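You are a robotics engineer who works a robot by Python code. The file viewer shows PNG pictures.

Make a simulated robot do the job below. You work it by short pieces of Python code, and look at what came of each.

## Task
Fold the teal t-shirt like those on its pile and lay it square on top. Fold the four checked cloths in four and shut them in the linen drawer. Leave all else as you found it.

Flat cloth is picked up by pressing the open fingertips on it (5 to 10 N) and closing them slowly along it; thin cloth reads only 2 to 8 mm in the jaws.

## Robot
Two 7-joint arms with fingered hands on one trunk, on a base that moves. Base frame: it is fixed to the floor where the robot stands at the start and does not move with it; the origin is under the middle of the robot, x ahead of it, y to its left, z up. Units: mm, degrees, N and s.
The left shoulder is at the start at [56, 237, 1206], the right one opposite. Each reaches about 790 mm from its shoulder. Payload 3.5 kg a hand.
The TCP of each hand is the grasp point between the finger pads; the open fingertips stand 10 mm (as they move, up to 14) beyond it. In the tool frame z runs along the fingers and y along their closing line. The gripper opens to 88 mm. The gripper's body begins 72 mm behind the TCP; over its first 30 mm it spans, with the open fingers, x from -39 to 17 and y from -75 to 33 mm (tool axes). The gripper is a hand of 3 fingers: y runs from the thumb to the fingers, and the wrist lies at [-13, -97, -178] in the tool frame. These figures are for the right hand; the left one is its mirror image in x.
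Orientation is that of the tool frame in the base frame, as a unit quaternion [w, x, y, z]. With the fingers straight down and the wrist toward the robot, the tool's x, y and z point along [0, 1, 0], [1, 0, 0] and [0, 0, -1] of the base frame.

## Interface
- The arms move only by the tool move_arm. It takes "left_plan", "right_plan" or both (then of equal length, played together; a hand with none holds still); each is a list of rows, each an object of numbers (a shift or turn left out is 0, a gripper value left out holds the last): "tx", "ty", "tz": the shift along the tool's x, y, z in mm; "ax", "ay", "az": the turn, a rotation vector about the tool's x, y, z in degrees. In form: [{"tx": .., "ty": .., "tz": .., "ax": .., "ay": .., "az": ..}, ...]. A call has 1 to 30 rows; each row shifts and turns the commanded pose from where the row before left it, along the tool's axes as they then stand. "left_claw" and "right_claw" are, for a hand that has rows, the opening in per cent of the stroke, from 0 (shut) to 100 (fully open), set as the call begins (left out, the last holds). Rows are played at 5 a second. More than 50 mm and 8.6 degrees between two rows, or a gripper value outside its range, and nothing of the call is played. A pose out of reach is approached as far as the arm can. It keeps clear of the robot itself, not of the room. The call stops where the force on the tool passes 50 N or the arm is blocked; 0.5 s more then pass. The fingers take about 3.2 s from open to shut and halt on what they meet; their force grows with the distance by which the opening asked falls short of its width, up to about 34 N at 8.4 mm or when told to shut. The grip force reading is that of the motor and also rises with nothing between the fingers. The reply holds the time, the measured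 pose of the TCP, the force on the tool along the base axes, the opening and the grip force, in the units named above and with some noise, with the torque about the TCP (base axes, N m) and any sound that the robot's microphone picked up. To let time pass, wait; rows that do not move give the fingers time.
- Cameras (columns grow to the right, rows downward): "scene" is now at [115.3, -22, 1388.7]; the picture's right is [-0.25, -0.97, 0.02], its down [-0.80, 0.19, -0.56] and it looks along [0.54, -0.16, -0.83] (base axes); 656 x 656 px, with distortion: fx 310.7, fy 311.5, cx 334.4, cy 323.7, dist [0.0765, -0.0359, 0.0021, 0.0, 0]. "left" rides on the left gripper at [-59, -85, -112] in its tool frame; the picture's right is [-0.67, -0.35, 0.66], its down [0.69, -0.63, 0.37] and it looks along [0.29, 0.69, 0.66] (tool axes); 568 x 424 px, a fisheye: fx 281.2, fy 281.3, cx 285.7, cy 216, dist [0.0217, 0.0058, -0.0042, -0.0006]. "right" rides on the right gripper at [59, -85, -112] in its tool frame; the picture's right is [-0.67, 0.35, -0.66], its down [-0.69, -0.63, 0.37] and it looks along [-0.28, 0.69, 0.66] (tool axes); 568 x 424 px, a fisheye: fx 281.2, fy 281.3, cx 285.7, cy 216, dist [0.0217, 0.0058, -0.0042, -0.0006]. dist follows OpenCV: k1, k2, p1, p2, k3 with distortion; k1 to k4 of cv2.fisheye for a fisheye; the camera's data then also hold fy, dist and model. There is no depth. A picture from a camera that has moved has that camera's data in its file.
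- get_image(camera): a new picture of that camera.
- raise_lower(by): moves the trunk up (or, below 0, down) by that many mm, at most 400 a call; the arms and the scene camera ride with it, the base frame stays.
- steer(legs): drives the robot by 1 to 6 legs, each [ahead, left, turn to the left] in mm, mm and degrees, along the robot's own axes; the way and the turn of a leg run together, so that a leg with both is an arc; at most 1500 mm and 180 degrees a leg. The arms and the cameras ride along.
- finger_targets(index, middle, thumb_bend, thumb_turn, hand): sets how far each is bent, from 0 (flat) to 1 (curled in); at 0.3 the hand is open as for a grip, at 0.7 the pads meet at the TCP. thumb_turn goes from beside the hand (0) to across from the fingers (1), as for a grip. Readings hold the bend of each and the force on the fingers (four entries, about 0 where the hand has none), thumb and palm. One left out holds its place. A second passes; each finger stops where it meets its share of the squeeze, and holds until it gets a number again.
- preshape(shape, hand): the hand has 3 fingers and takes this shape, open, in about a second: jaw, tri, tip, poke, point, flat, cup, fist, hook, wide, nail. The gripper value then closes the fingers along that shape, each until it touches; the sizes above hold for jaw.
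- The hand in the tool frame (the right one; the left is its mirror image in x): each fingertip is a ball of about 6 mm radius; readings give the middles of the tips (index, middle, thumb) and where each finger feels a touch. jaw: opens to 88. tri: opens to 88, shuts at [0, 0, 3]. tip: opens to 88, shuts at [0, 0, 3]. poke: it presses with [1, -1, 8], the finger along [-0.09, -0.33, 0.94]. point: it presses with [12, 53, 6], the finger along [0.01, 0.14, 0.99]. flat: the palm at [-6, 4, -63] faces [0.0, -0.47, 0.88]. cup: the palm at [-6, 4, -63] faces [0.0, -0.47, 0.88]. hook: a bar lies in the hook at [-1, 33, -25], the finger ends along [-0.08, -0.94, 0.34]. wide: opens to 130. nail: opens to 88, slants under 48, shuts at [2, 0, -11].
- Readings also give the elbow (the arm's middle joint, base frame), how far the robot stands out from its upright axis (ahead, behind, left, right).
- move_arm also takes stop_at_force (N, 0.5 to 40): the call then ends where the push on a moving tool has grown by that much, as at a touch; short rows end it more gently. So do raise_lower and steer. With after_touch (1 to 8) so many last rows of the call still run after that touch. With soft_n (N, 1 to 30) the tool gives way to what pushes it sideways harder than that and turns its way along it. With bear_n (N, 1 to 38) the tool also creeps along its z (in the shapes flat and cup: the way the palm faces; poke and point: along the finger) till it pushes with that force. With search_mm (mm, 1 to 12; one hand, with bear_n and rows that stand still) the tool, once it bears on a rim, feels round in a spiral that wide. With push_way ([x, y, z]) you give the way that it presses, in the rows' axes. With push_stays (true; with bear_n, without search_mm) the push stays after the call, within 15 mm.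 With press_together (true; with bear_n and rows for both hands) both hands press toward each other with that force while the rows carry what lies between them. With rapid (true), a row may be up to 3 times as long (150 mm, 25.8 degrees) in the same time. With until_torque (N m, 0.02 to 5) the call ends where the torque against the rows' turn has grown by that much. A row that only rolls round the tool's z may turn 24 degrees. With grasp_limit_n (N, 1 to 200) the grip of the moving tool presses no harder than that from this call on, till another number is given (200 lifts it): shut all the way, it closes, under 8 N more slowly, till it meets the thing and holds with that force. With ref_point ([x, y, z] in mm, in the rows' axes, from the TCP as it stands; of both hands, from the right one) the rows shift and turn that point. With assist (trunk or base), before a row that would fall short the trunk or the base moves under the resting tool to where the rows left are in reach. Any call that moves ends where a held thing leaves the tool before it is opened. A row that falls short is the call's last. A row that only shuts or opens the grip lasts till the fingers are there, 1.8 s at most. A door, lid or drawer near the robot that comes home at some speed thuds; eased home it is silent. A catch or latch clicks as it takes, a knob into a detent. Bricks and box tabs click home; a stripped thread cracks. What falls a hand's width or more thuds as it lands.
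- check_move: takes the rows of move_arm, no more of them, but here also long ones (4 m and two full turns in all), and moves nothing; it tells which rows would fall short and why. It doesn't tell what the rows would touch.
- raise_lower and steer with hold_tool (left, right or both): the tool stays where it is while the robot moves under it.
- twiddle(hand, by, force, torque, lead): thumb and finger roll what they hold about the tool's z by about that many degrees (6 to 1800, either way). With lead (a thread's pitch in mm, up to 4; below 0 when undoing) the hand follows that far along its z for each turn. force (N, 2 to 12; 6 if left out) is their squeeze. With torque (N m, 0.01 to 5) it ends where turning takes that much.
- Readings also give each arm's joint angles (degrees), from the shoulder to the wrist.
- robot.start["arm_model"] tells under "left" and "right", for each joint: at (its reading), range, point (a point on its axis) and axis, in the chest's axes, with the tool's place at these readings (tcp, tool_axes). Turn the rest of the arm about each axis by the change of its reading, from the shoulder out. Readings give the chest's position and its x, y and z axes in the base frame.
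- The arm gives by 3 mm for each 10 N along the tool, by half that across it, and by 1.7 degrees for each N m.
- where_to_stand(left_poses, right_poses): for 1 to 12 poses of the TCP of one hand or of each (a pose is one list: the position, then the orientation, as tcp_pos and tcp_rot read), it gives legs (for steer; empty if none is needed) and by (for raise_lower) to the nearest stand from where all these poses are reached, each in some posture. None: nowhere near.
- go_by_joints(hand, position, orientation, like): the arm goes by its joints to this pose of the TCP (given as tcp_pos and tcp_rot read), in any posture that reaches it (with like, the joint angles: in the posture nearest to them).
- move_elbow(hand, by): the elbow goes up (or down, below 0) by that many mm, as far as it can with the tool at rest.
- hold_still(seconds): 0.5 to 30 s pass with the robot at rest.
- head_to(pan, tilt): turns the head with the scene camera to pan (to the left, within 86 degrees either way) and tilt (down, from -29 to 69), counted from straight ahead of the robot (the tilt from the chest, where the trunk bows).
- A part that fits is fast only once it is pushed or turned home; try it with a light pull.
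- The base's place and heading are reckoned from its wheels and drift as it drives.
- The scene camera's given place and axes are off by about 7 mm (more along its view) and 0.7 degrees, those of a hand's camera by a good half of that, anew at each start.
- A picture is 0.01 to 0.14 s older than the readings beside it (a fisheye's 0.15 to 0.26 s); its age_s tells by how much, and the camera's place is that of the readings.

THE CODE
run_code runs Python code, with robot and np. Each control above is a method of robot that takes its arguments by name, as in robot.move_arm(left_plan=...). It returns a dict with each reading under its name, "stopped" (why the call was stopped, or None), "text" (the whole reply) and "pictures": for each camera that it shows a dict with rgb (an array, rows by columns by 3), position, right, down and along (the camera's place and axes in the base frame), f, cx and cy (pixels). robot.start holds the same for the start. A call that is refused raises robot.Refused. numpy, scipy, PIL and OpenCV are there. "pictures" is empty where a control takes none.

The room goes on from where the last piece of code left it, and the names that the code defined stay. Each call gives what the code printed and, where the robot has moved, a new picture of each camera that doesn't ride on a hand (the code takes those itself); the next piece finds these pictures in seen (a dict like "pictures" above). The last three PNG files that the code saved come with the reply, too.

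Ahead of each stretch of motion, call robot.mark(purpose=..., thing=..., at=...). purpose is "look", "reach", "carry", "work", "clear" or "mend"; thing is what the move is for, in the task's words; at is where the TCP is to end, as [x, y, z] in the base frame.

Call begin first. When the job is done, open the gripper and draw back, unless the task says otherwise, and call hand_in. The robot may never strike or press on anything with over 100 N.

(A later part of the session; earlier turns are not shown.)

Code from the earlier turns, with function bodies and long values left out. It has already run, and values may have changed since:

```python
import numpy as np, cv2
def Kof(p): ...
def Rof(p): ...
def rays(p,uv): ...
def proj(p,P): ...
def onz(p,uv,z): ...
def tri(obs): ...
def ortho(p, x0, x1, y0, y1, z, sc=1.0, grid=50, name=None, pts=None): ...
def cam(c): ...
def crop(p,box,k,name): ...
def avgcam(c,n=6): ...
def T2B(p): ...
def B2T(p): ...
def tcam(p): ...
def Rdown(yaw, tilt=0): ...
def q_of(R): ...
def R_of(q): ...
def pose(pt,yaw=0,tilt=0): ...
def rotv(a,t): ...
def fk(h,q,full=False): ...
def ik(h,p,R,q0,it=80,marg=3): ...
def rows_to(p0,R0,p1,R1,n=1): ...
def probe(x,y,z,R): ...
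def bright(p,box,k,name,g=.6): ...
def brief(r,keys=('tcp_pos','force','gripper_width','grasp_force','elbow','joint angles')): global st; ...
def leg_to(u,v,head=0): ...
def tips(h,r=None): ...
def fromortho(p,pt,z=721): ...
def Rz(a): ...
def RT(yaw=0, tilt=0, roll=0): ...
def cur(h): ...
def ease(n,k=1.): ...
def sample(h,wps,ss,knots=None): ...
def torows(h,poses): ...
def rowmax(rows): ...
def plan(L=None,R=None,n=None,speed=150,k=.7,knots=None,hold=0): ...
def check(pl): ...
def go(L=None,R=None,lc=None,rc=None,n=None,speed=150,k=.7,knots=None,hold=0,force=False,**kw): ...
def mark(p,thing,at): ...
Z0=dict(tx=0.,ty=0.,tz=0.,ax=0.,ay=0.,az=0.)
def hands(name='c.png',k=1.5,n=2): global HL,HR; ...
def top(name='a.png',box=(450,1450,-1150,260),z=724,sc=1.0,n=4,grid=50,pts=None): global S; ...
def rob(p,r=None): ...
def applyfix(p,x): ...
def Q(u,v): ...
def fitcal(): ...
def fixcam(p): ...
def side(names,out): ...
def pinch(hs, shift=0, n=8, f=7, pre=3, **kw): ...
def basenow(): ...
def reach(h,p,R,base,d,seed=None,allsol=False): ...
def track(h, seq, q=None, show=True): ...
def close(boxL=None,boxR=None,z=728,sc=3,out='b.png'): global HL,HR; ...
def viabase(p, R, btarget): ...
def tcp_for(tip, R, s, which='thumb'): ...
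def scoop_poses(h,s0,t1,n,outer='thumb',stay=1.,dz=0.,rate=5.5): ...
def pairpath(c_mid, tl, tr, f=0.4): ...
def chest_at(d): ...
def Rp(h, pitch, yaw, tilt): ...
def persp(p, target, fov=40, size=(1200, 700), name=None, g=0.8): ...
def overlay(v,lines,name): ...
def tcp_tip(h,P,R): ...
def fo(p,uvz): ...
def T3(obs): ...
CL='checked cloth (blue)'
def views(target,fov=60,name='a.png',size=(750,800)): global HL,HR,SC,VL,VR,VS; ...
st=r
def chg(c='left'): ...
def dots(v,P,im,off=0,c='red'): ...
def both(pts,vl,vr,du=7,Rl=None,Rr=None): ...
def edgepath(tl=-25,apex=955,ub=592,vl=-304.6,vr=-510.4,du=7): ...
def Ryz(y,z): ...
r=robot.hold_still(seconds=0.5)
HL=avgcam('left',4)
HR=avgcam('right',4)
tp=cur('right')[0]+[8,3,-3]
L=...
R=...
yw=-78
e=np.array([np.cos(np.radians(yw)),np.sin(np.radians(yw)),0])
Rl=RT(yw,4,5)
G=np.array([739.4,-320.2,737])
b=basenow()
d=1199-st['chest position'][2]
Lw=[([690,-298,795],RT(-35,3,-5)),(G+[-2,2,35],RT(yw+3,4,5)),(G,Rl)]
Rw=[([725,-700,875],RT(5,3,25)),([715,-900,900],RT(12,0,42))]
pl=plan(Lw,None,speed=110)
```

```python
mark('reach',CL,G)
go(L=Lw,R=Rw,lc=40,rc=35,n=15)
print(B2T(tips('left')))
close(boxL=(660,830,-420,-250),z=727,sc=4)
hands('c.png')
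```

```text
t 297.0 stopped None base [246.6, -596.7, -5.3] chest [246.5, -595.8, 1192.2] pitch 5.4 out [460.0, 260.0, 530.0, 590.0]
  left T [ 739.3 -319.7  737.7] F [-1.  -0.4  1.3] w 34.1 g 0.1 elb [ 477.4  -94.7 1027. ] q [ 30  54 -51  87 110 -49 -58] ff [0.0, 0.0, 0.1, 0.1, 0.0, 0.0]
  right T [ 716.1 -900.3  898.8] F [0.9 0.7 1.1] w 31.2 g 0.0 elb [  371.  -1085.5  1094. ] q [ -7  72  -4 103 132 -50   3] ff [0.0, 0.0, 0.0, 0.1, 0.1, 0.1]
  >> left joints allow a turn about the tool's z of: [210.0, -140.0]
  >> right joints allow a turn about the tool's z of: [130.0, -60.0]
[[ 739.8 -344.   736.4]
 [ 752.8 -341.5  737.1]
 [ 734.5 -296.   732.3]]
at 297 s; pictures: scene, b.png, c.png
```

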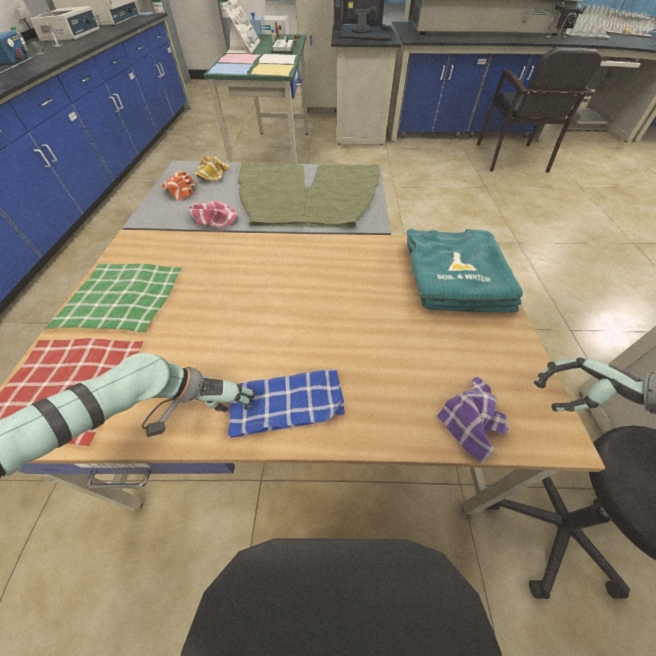

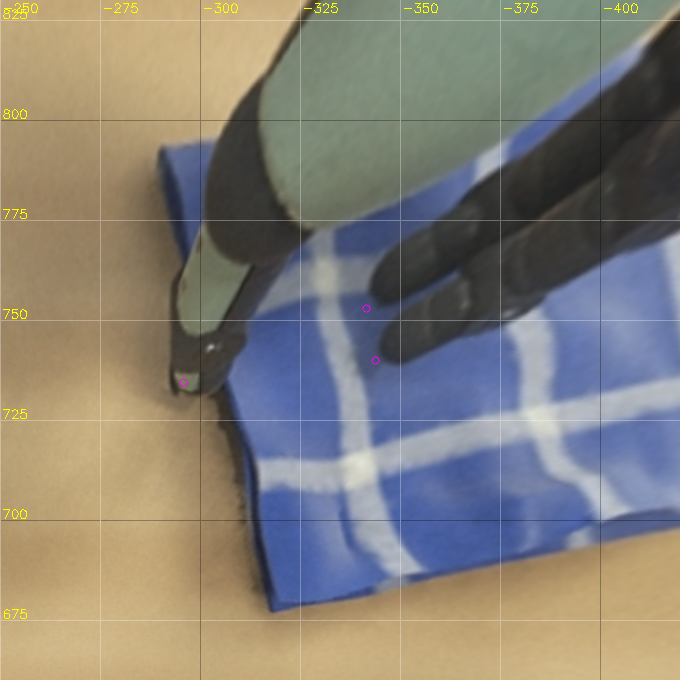

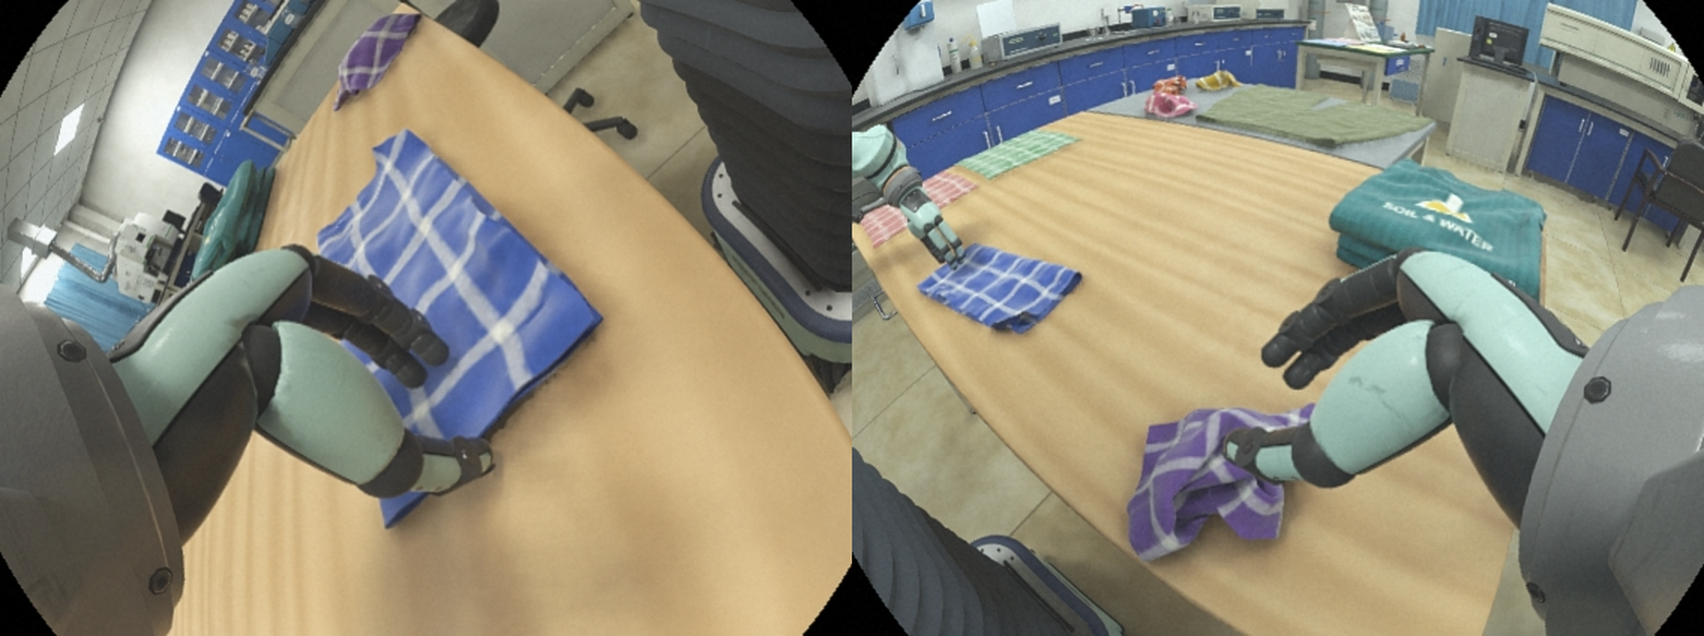

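```python
mark('work',CL,G)
r=robot.move_arm(left_plan=[dict(Z0,ax=.45)]*4+[Z0],bear_n=8); brief(r); print(B2T(tips('left')))
n=8
r=robot.move_arm(left_plan=[dict(Z0,ty=16/n)]*n+[Z0],left_claw=0,bear_n=8); brief(r); print(B2T(tips('left')))
p0=cur('left')[0]
go(L=[(p0+e*3+[0,0,18],RT(yw,1,5)),(p0+e*22+[0,0,52],RT(yw,-4,5))],speed=90)
hands('c.png')
```

```text
t 298.5 stopped None base [246.6, -596.7, -5.3] chest [245.6, -596.1, 1192.3] pitch 5.4 out [460.0, 260.0, 530.0, 590.0]
  left T [ 740.7 -320.6  730.9] F [-0.9  1.6  7.6] w 35.5 g 0.1 elb [ 482.9  -99.1 1026. ] q [ 31  54 -52  86 107 -48 -56] ff [0.0, 0.0, 0.0, 0.1, 8.1, 0.0]
  right T [ 715.7 -900.5  898.7] F [0.9 0.7 1.1] w 31.2 g 0.1 elb [  371.  -1085.5  1094. ] q [ -7  72  -4 103 132 -50   3] ff [0.1, 0.0, 0.0, 0.0, 0.1, 0.0]
  >> left_touch: [-, -, [-2.6, -26.5, 10.3]]
  >> left joints allow a turn about the tool's z of: [210.0, -140.0]
[[ 741.2 -344.9  728.7]
 [ 754.3 -342.4  729.4]
 [ 736.  -297.5  727.7]]
t 300.9 stopped None base [246.6, -596.7, -5.3] chest [245.1, -595.8, 1192.3] pitch 5.4 out [470.0, 260.0, 520.0, 590.0]
  left T [ 744.4 -335.8  731.8] F [-1.8  2.4  9.7] w 0.0 g 14.7 elb [ 489.8 -105.3 1023. ] q [ 33  52 -53  87 105 -48 -53] ff [0.0, 0.0, 0.0, 0.0, 8.2, 0.0]
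  right T [ 715.6 -900.4  898.9] F [1.  0.4 1.1] w 31.2 g 0.1 elb [  371.  -1085.5  1094. ] q [ -7  72  -5 103 132 -50   3] ff [0.0, 0.0, 0.0, 0.0, 0.0, 0.0]
  >> left_touch: [-, -, [-1.8, -15.3, 11.6]]
  >> left joints allow a turn about the tool's z of: [260.0, -130.0]
[[ 739.7 -337.7  728.2]
 [ 754.7 -333.6  729. ]
 [ 742.8 -324.9  727.8]]
t 302.2 stopped None base [246.6, -596.7, -5.3] chest [246.7, -596.2, 1192.2] pitch 5.4 out [470.0, 260.0, 520.0, 590.0]
  left T [ 748.3 -358.   780. ] F [-1.1  1.7 -0.7] w 0.0 g 15.1 elb [ 515.3 -100.1 1054. ] q [ 41  56 -58  97  94 -53 -31] ff [0.2, 0.1, 0.1, 0.0, 0.0, 0.0]
  right T [ 716.1 -900.5  898.8] F [0.8 0.5 1.1] w 31.2 g 0.1 elb [  370.  -1085.6  1095. ] q [ -7  72  -4 103 132 -50   3] ff [0.1, 0.0, 0.0, 0.0, 0.1, 0.0]
  >> left joints allow a turn about the tool's z of: [220.0, -150.0]
at 302 s; pictures: scene, c.png
```

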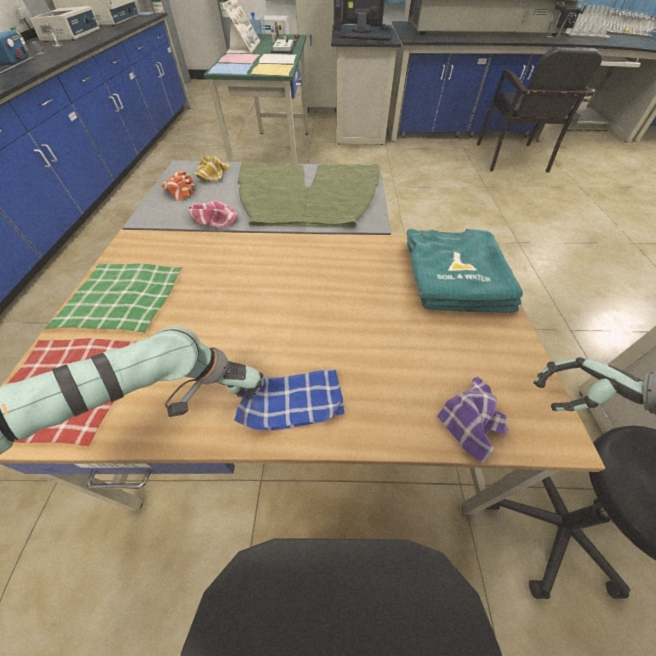

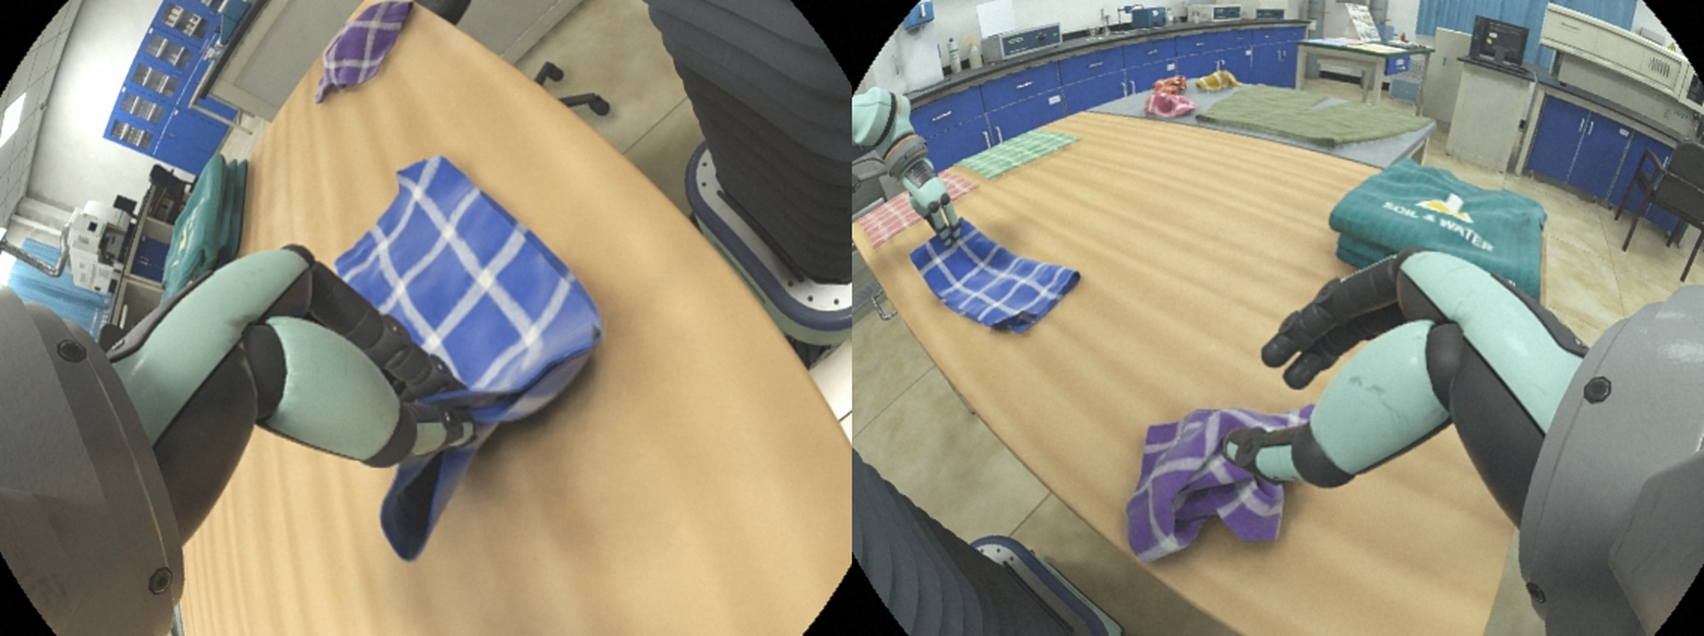

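```python
HL=avgcam('left',4); HR=avgcam('right',4); SC=fixcam(avgcam('scene',4))
tp=cur('left')[0]+[0,0,-15]
VL=persp(HL,tp,70,(800,700),'l.png',1); VR=persp(HR,tp,18,(800,700),'r.png',1); side(['l.png','r.png'],'b.png')
VS=persp(SC,tp+[0,-60,-20],28,(900,600),'a.png',1)
```

```text
at 302 s; pictures: b.png, a.png
```

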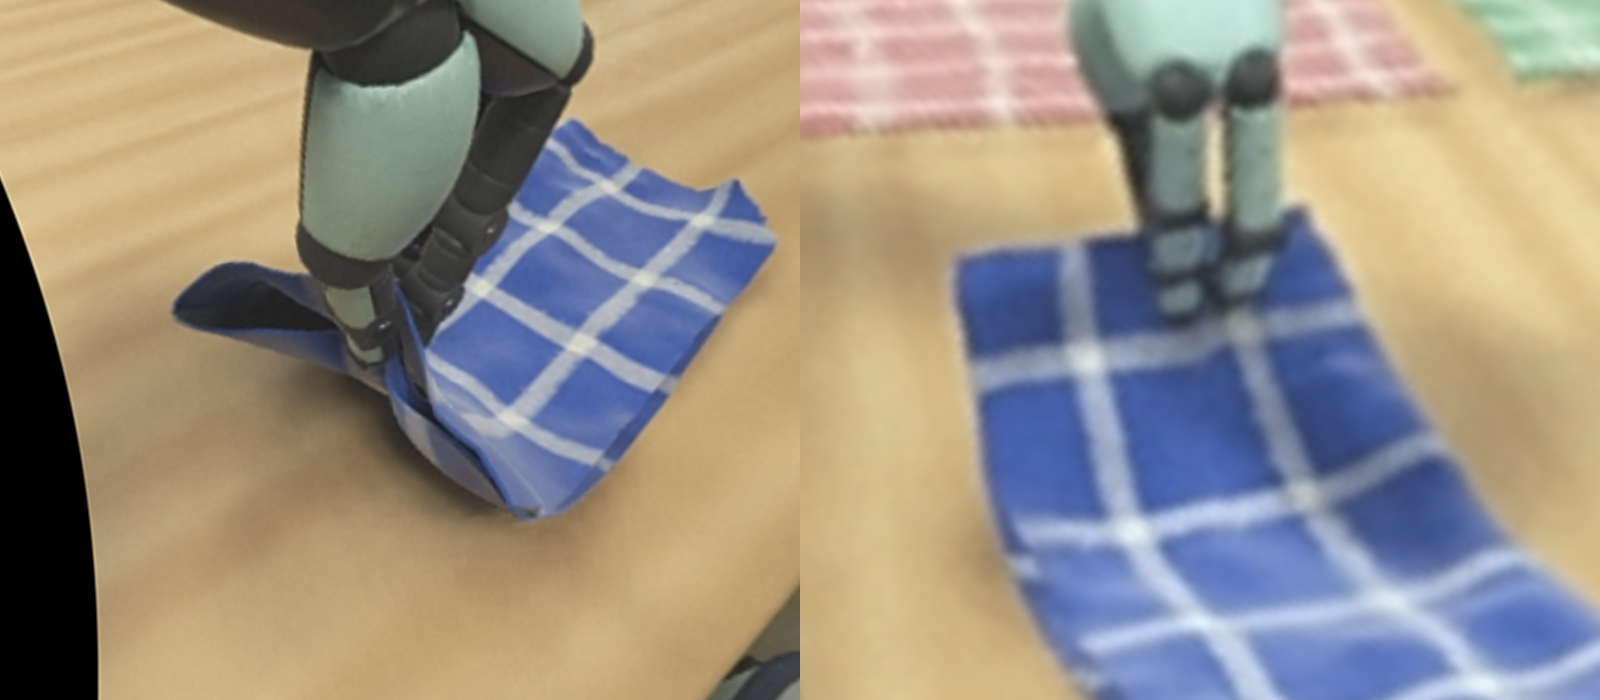

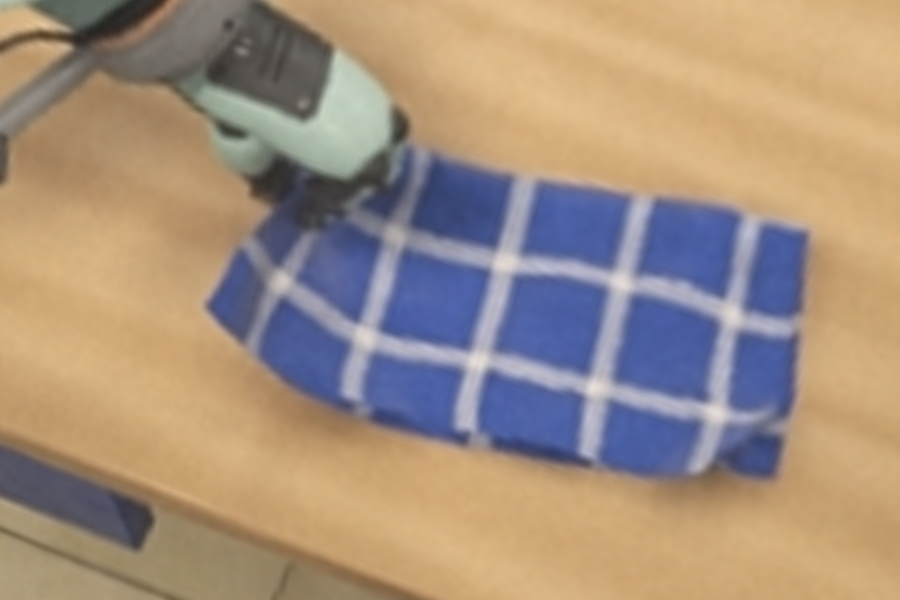

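```python
M=np.array([764.5,-430.5,0]); 
def fp(s,z): return M+e*s+[0,0,z]
Lw=[(fp(-40,812),RT(yw,-10,5)),(fp(5,820),RT(yw,-17,5)),(fp(55,798),RT(yw,-25,5)),(fp(93,753),RT(yw,-32,5))]
mark('work',CL,Lw[-1][0])
go(L=Lw,speed=100)
top('a.png',box=(640,920,-640,-320),z=730,sc=3.0)
hands('c.png')
```

```text
t 304.9 stopped None base [246.6, -596.7, -5.3] chest [247.0, -597.5, 1192.2] pitch 5.5 out [520.0, 260.0, 310.0, 600.0]
  left T [ 784.  -521.8  752.9] F [-0.6 -0.1  0.5] w 0.0 g 15.5 elb [ 628.8 -307.6 1050. ] q [ 65  16 -76  65  85 -80   4] ff [0.2, 0.1, 0.1, 0.0, 0.0, 0.1]
  right T [ 716.1 -900.8  898.7] F [0.8 0.6 1.2] w 31.2 g 0.1 elb [  370.1 -1086.6  1095. ] q [ -7  72  -4 103 132 -50   3] ff [0.0, 0.0, 0.0, 0.1, 0.0, 0.1]
  >> left joints allow a turn about the tool's z of: [30.0, -120.0]
at 305 s; pictures: scene, a.png, c.png
```

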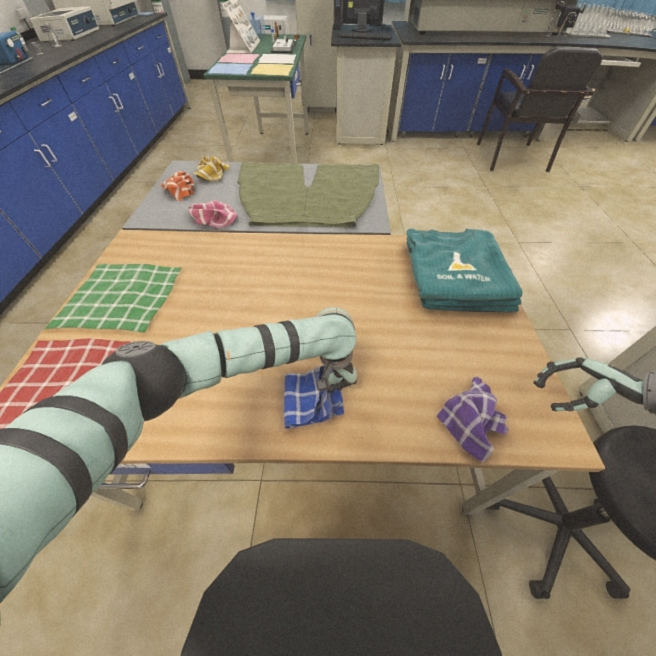

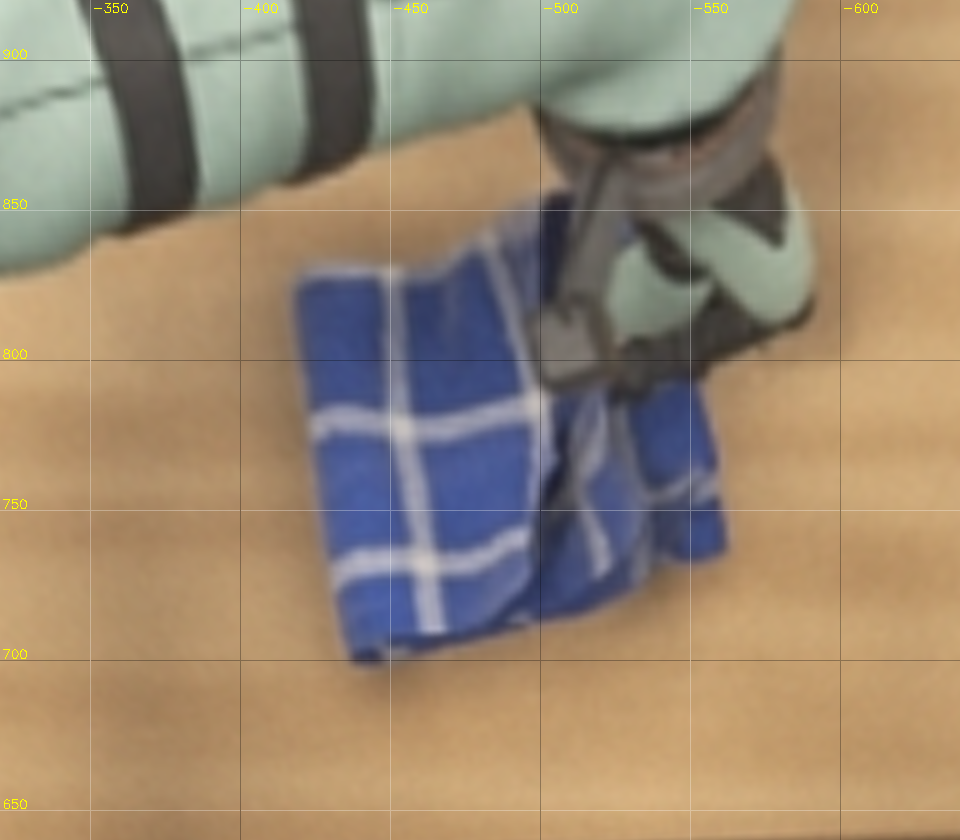

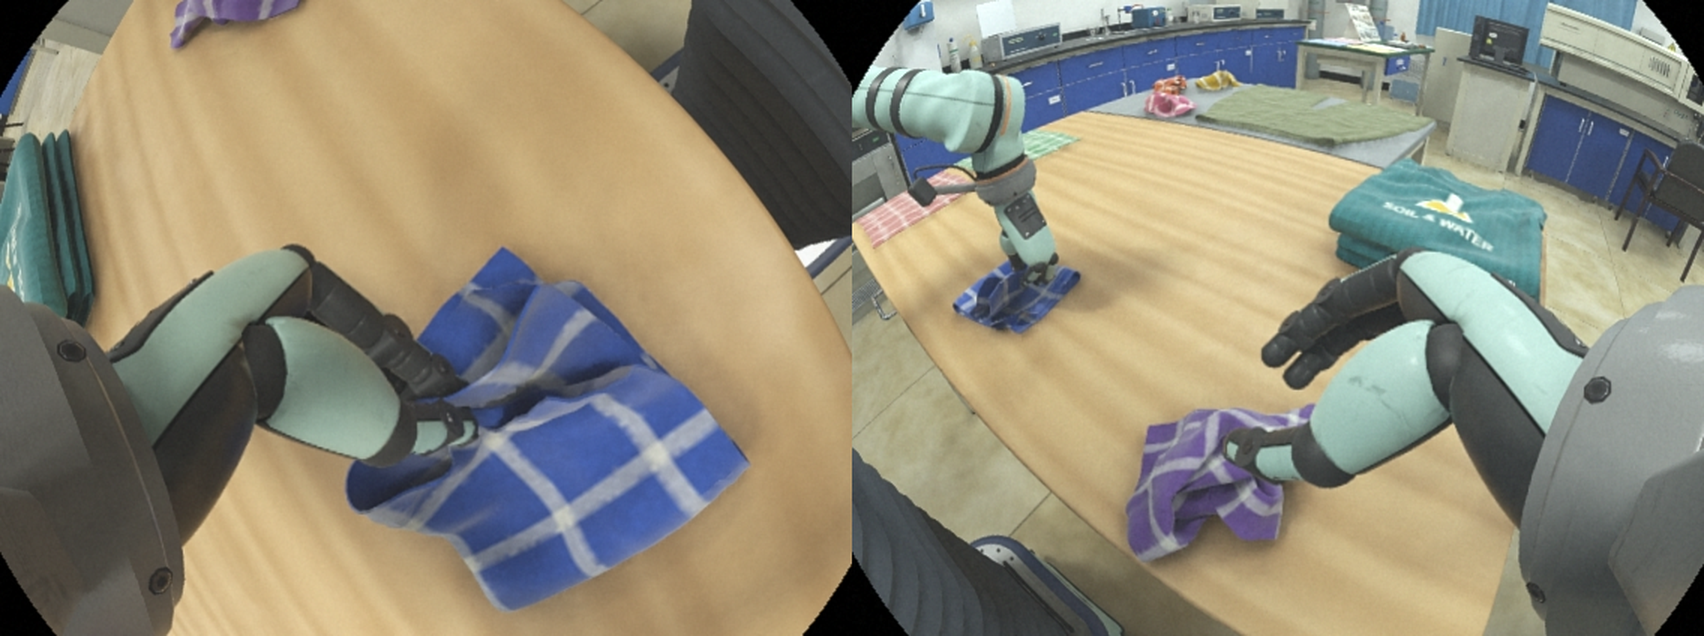

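```python
HL=avgcam('left',4); HR=avgcam('right',6); SC=fixcam(avgcam('scene',6))
tp=np.array([760,-505,742])
VL=persp(HL,tp,55,(800,700),'l.png',1); VR=persp(HR,tp,22,(800,700),'r.png',1); side(['l.png','r.png'],'b.png')
VS=persp(SC,tp,17,(900,700),'a.png',.8)
print(tcam(HL)['position'])
```

```text
[ 714.7 -521.3  888.9]
at 305 s; pictures: b.png, a.png
```

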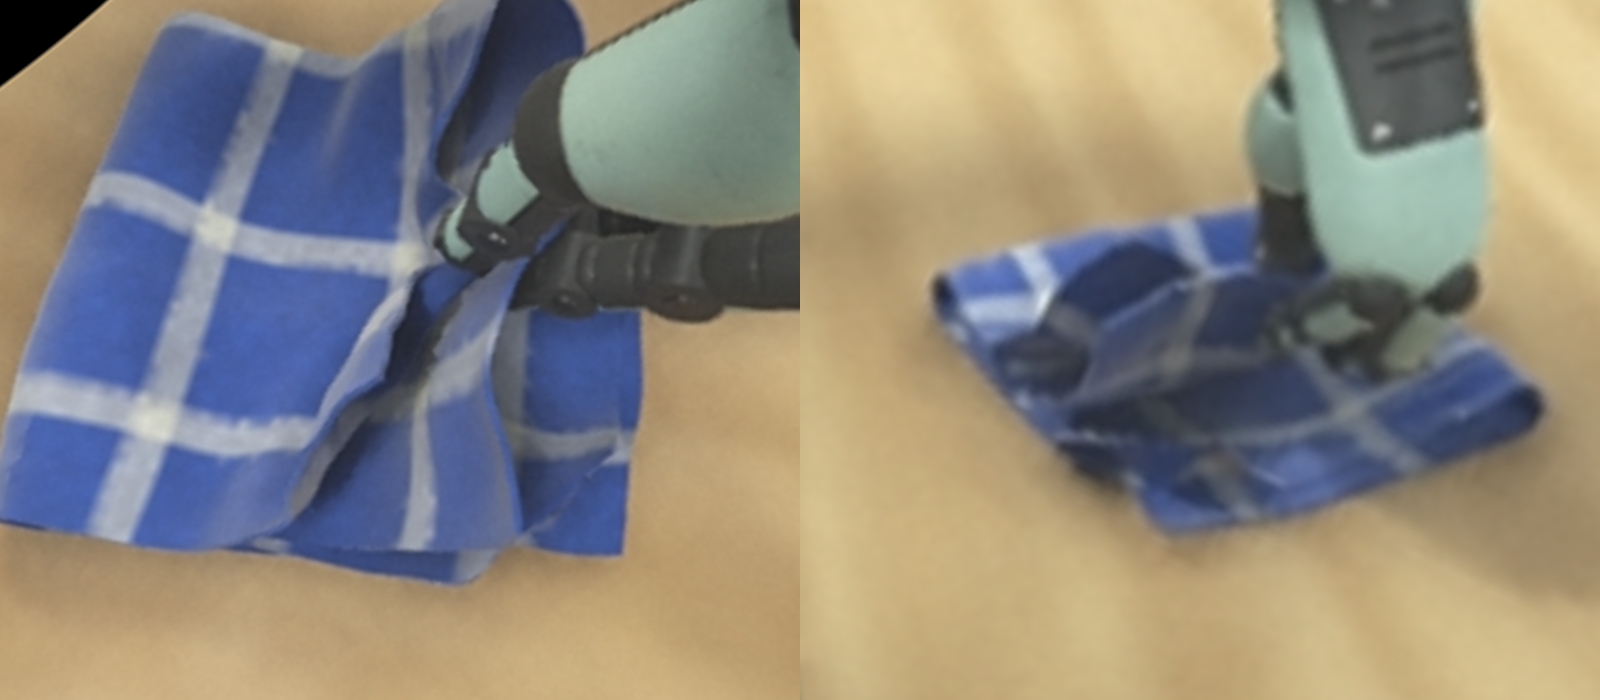

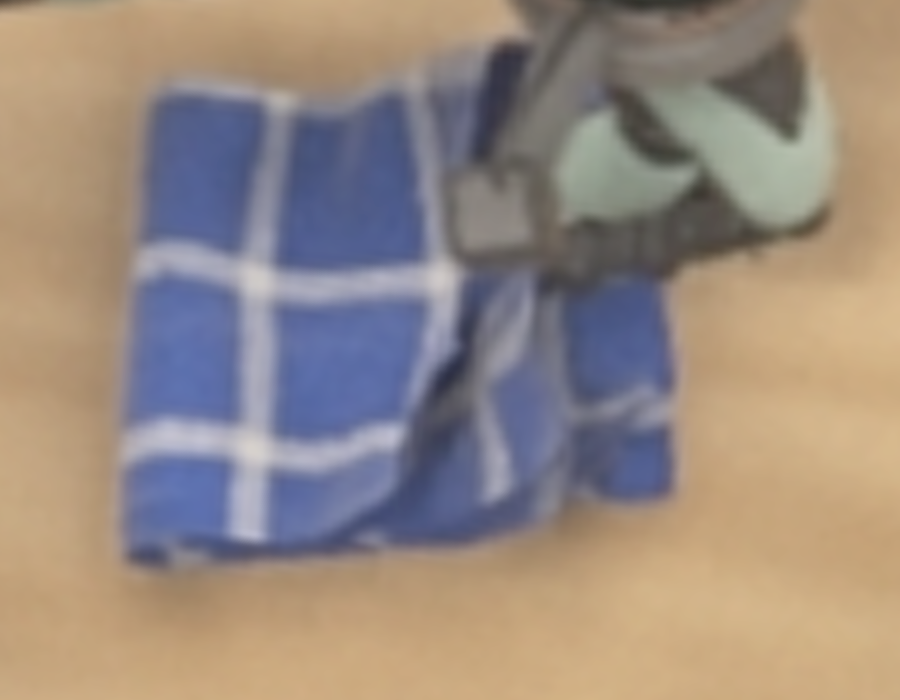

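```python
eu=np.array([-e[1],e[0],0])
go(L=[(fp(105,749),RT(yw,-36,5))],n=3)
Lw=[(fp(106,749),RT(yw,-30,5)),(fp(118,746)-eu*6,RT(yw,-18,5)),(fp(150,745)-eu*20,RT(yw,-6,5)),(fp(175,765)-eu*25,RT(yw,0,8))]
mark('clear',CL,Lw[-1][0])
go(L=Lw,lc=30,n=12,k=.3,knots=[0,.28,.48,.78,1])
top('a.png',box=(640,920,-640,-320),z=730,sc=3.0)
hands('c.png')
```

```text
t 306.1 stopped None base [246.6, -596.7, -5.3] chest [247.0, -597.4, 1192.2] pitch 5.5 out [520.0, 260.0, 300.0, 600.0]
  left T [ 786.6 -532.8  748.9] F [ 1.3  1.4 -0.3] w 0.0 g 15.4 elb [ 629.7 -338.8 1051. ] q [ 67  11 -78  58  86 -83   4] ff [0.0, 0.1, 0.0, 0.1, 0.0, 0.1]
  right T [ 716.1 -900.7  898.7] F [0.8 0.6 1.2] w 31.2 g 0.1 elb [  370.1 -1086.6  1095. ] q [ -7  72  -4 103 132 -50   3] ff [0.0, 0.0, 0.1, 0.0, 0.0, 0.0]
  >> left joints allow a turn about the tool's z of: [30.0, -100.0]
t 308.9 stopped None base [246.6, -596.7, -5.3] chest [246.8, -597.2, 1192.2] pitch 5.4 out [480.0, 260.0, 340.0, 600.0]
  left T [ 776.1 -606.4  765.6] F [-1.   0.3 -1.3] w 26.6 g 0.0 elb [ 595.4 -273.5 1007. ] q [ 54  20 -67  78  69 -50  -6] ff [0.1, 0.1, 0.1, 0.1, 0.1, 0.0]
  right T [ 716.  -900.8  898.6] F [0.8 0.6 1.1] w 31.2 g 0.0 elb [  370.1 -1086.6  1095. ] q [ -7  72  -4 103 132 -50   3] ff [0.1, 0.0, 0.0, 0.1, 0.1, 0.0]
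  >> left joints allow a turn about the tool's z of: [70.0, -80.0]
at 309 s; pictures: scene, a.png, c.png
```

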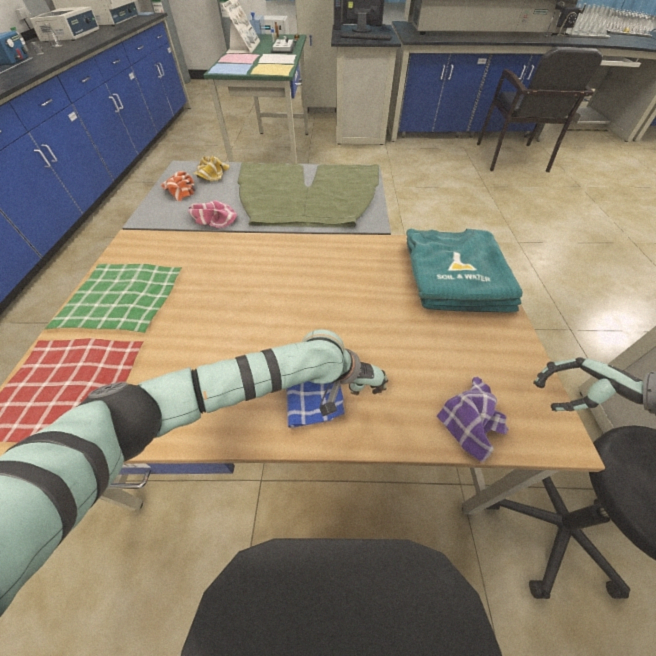

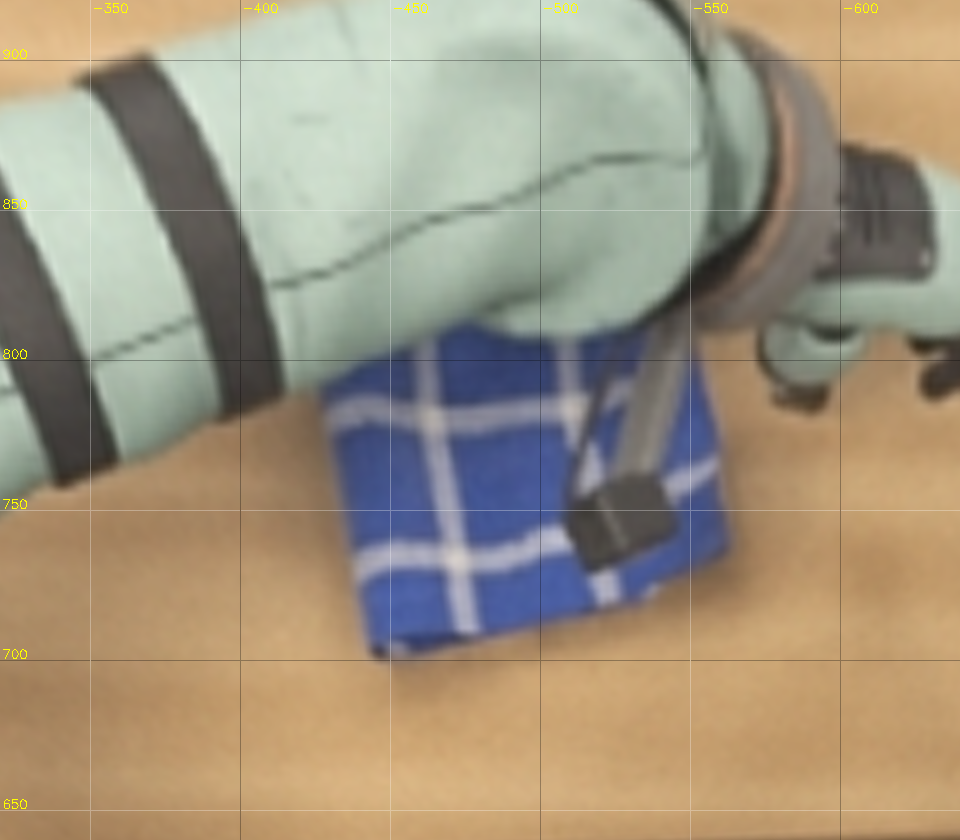

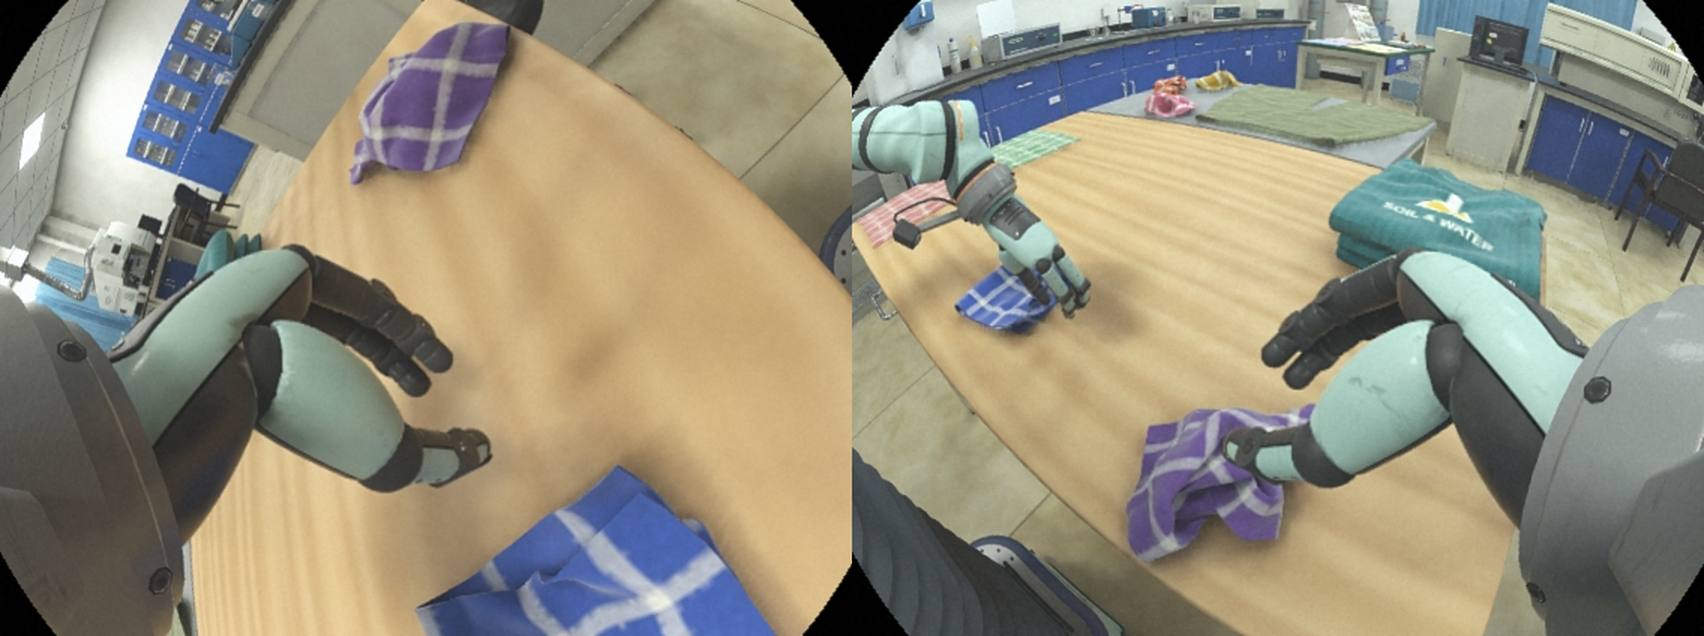

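```python
HL=avgcam('left',4); HR=avgcam('right',4); SC=fixcam(avgcam('scene',6))
tp=np.array([748,-800,730])
VL=persp(HL,tp,35,(800,700),'l.png',1); VS=persp(SC,tp,14,(800,700),'s.png',1); side(['s.png','l.png'],'b.png')
VR=persp(HR,tp+[0,-30,0],38,(800,700),'r.png',1)
```

```text
at 309 s; pictures: b.png, r.png
```

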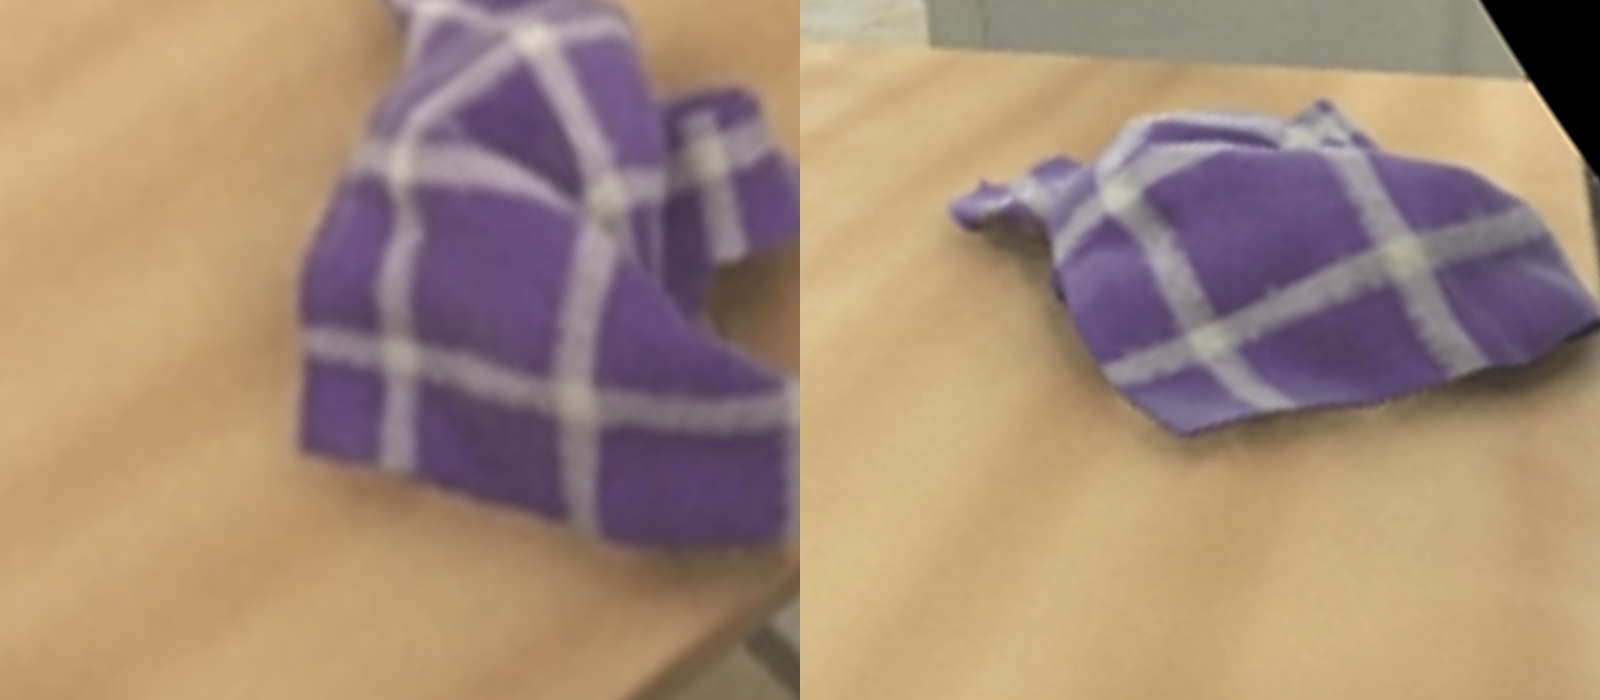

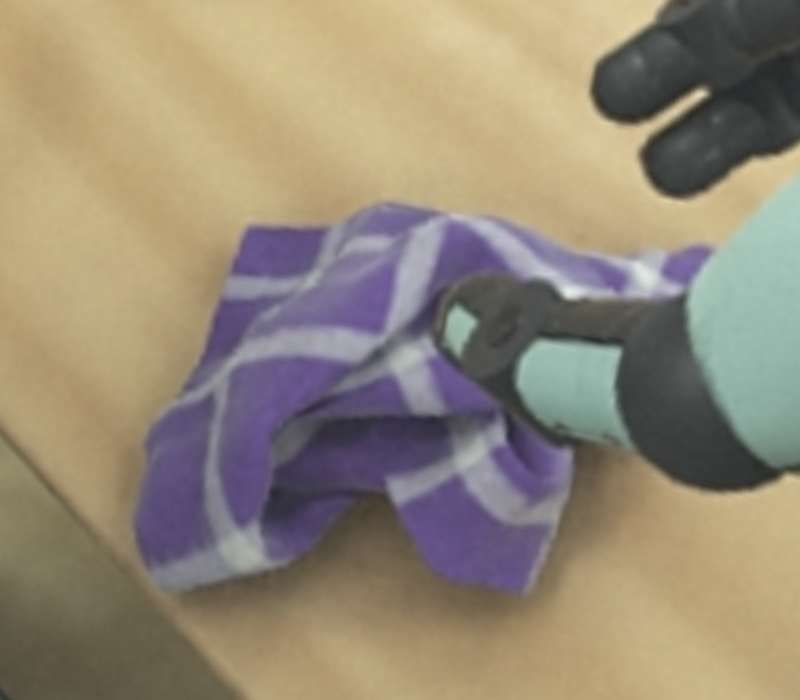

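```python
A=T3([(VS,(300,452)),(VL,(382,436)),(VR,(246,227))])
X1=T3([(VS,(398,355)),(VL,(410,342))])
X2=T3([(VS,(574,402)),(VL,(605,258))])
X3=T3([(VS,(402,165)),(VL,(320,193))])
E=T3([(VS,(398,470)),(VL,(480,408))]); E=T3([(VS,(303,343)),(VL,(307,375))]); E=T3([(VS,(585,532)),(VL,(670,372))])
```

```text
[ 743.1 -765.4  727.3] [0.7 0.5 0.3]
[ 745.2 -797.3  733.9] [0.2 0.2]
[ 702.5 -813.4  752.6] [0. 0.]
[ 772.9 -820.7  759.8] [0.2 0.2]
[ 724.7 -780.2  728. ] [0.4 0.4]
[ 765.3 -783.9  729.1] [0.9 0.9]
[ 684.6 -802.4  730.4] [0.5 0.5]
at 309 s; pictures: none, as the robot has not moved
```

```python
CP='checked cloth (purple)'
Rl=RT(-87,4,12); s=12+.88*36
G=tcp_for([743.5,-772.5,734],Rl,s,'thumb'); print(G)
Lw=[([758,-720,790],RT(-84,3,11)),(G+[0,2,28],Rl),(G,Rl)]
mark('reach',CP,G)
go(L=Lw,lc=36,speed=130)
print(B2T(tips('left')))
close(boxL=(680,820,-860,-720),z=728,sc=4.5)
top('a.png',box=(640,920,-640,-320),z=730,sc=3.0)
hands('c.png')
```

```text
[ 744.1 -794.1  738. ]
CHECK: left hand would fall short: row 9 (row 9: the arm would meet the robot's body; short by 4.0 mm and 0.0 degrees; the last pose is in reach with the trunk moved by -50.0 mm; with assist the robot looks for a place from which the rows are in reach)
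Traceback (most recent call last):
  File "code105", line 6, in <module>
    go(L=Lw,lc=36,speed=130)
    ~~^^^^^^^^^^^^^^^^^^^^^^
  File "code11", line 53, in go
    if not force: raise Exception('falls short')
                  ^^^^^^^^^^^^^^^^^^^^^^^^^^^^^^
Exception: falls short
at 309 s; pictures: scene
```

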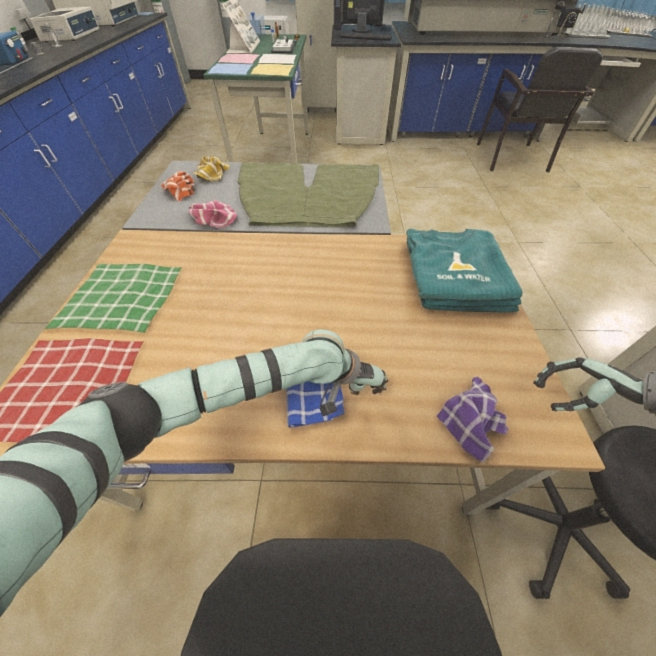

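```python
for yw_,tl,ro in ((-87,8,12),(-87,8,20),(-87,12,15),(-95,8,15),(-80,10,20)):
    Rl=RT(yw_,tl,ro); G=tcp_for([743.5,-772.5,734],Rl,s,'thumb')
    Lw=[([758,-720,790],RT(-84,3,11)),(G+[0,2,28],Rl),(G,Rl),(G+[0,-16,-10],Rl)]
    ok,t=check(plan(Lw,None,speed=130)); print(yw_,tl,ro,ok,t[:170])
```

```text
-87 8 12 False left hand would fall short: row 9, 10 (row 9: the arm would meet the robot's body; short by 6.0 mm and 0.0 degrees; the last pose is in reach with the trunk moved by -100
-87 8 20 False left hand would fall short: row 10 (row 10: the arm would meet the robot's body; short by 7.0 mm and 0.0 degrees; the last pose is in reach with the trunk moved by -50.0 
-87 12 15 False left hand would fall short: row 10 (row 10: the arm would meet the robot's body; short by 6.0 mm and 0.0 degrees; the last pose is in reach with the trunk moved by -50.0 
-95 8 15 False left hand would fall short: row 9, 10 (row 9: the arm would meet the robot's body; short by 6.0 mm and 0.0 degrees; the last pose is in reach with the trunk moved by -100
-80 10 20 False left hand would fall short: row 10 (row 10: the arm would meet the robot's body; short by 7.0 mm and 0.0 degrees; the last pose is in reach with the trunk moved by -50.0
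at 309 s; pictures: scene
```

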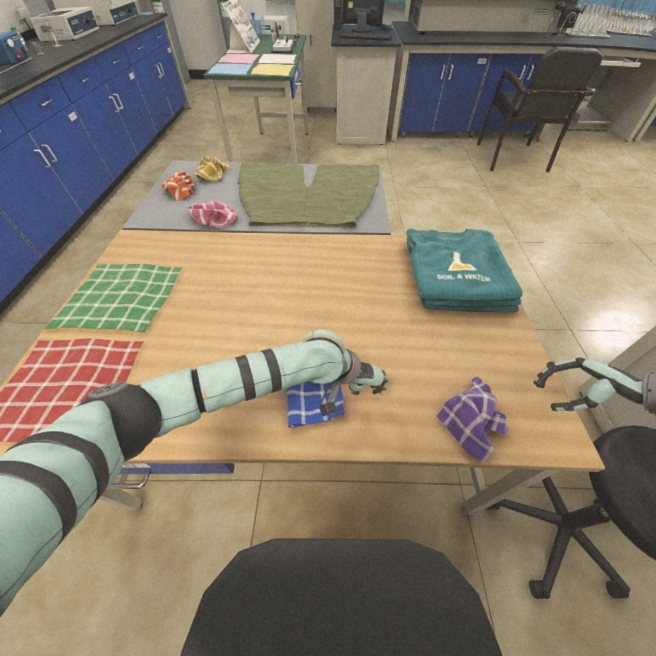

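```python
mark('reach',CP,[780,-731,766])
r=robot.steer(legs=[leg_to(322,-686,1.8)]); brief(r); print(basenow())
HL=avgcam('left',3)
close(boxL=(670,830,-880,-720),z=728,sc=4.5)
top('a.png',box=(620,900,-940,-380),z=729,sc=2.5)
```

```text
t 310.6 stopped None base [234.6, -716.9, -5.3] chest [235.9, -723.7, 1192.2] pitch 5.4 out [480.0, 260.0, 340.0, 600.0]
  left T [ 780.9 -733.5  765. ] F [-0.9  0.1  0.9] w 26.6 g 0.0 elb [ 599.9 -398.9 1007. ] q [ 54  20 -67  78  69 -50  -6] ff [0.0, 0.0, 0.1, 0.0, 0.1, 0.0]
  right T [  720.8 -1027.8   897.7] F [2.1 1.3 0.5] w 31.2 g 0.0 elb [  374.6 -1211.   1095. ] q [ -7  72  -4 103 132 -50   3] ff [0.1, 0.0, 0.1, 0.0, 0.0, 0.1]
(np.float64(321.41097130319486), np.float64(-682.4058598267872), np.float64(1.7999999999999998))
at 311 s; pictures: scene, b.png, a.png
```

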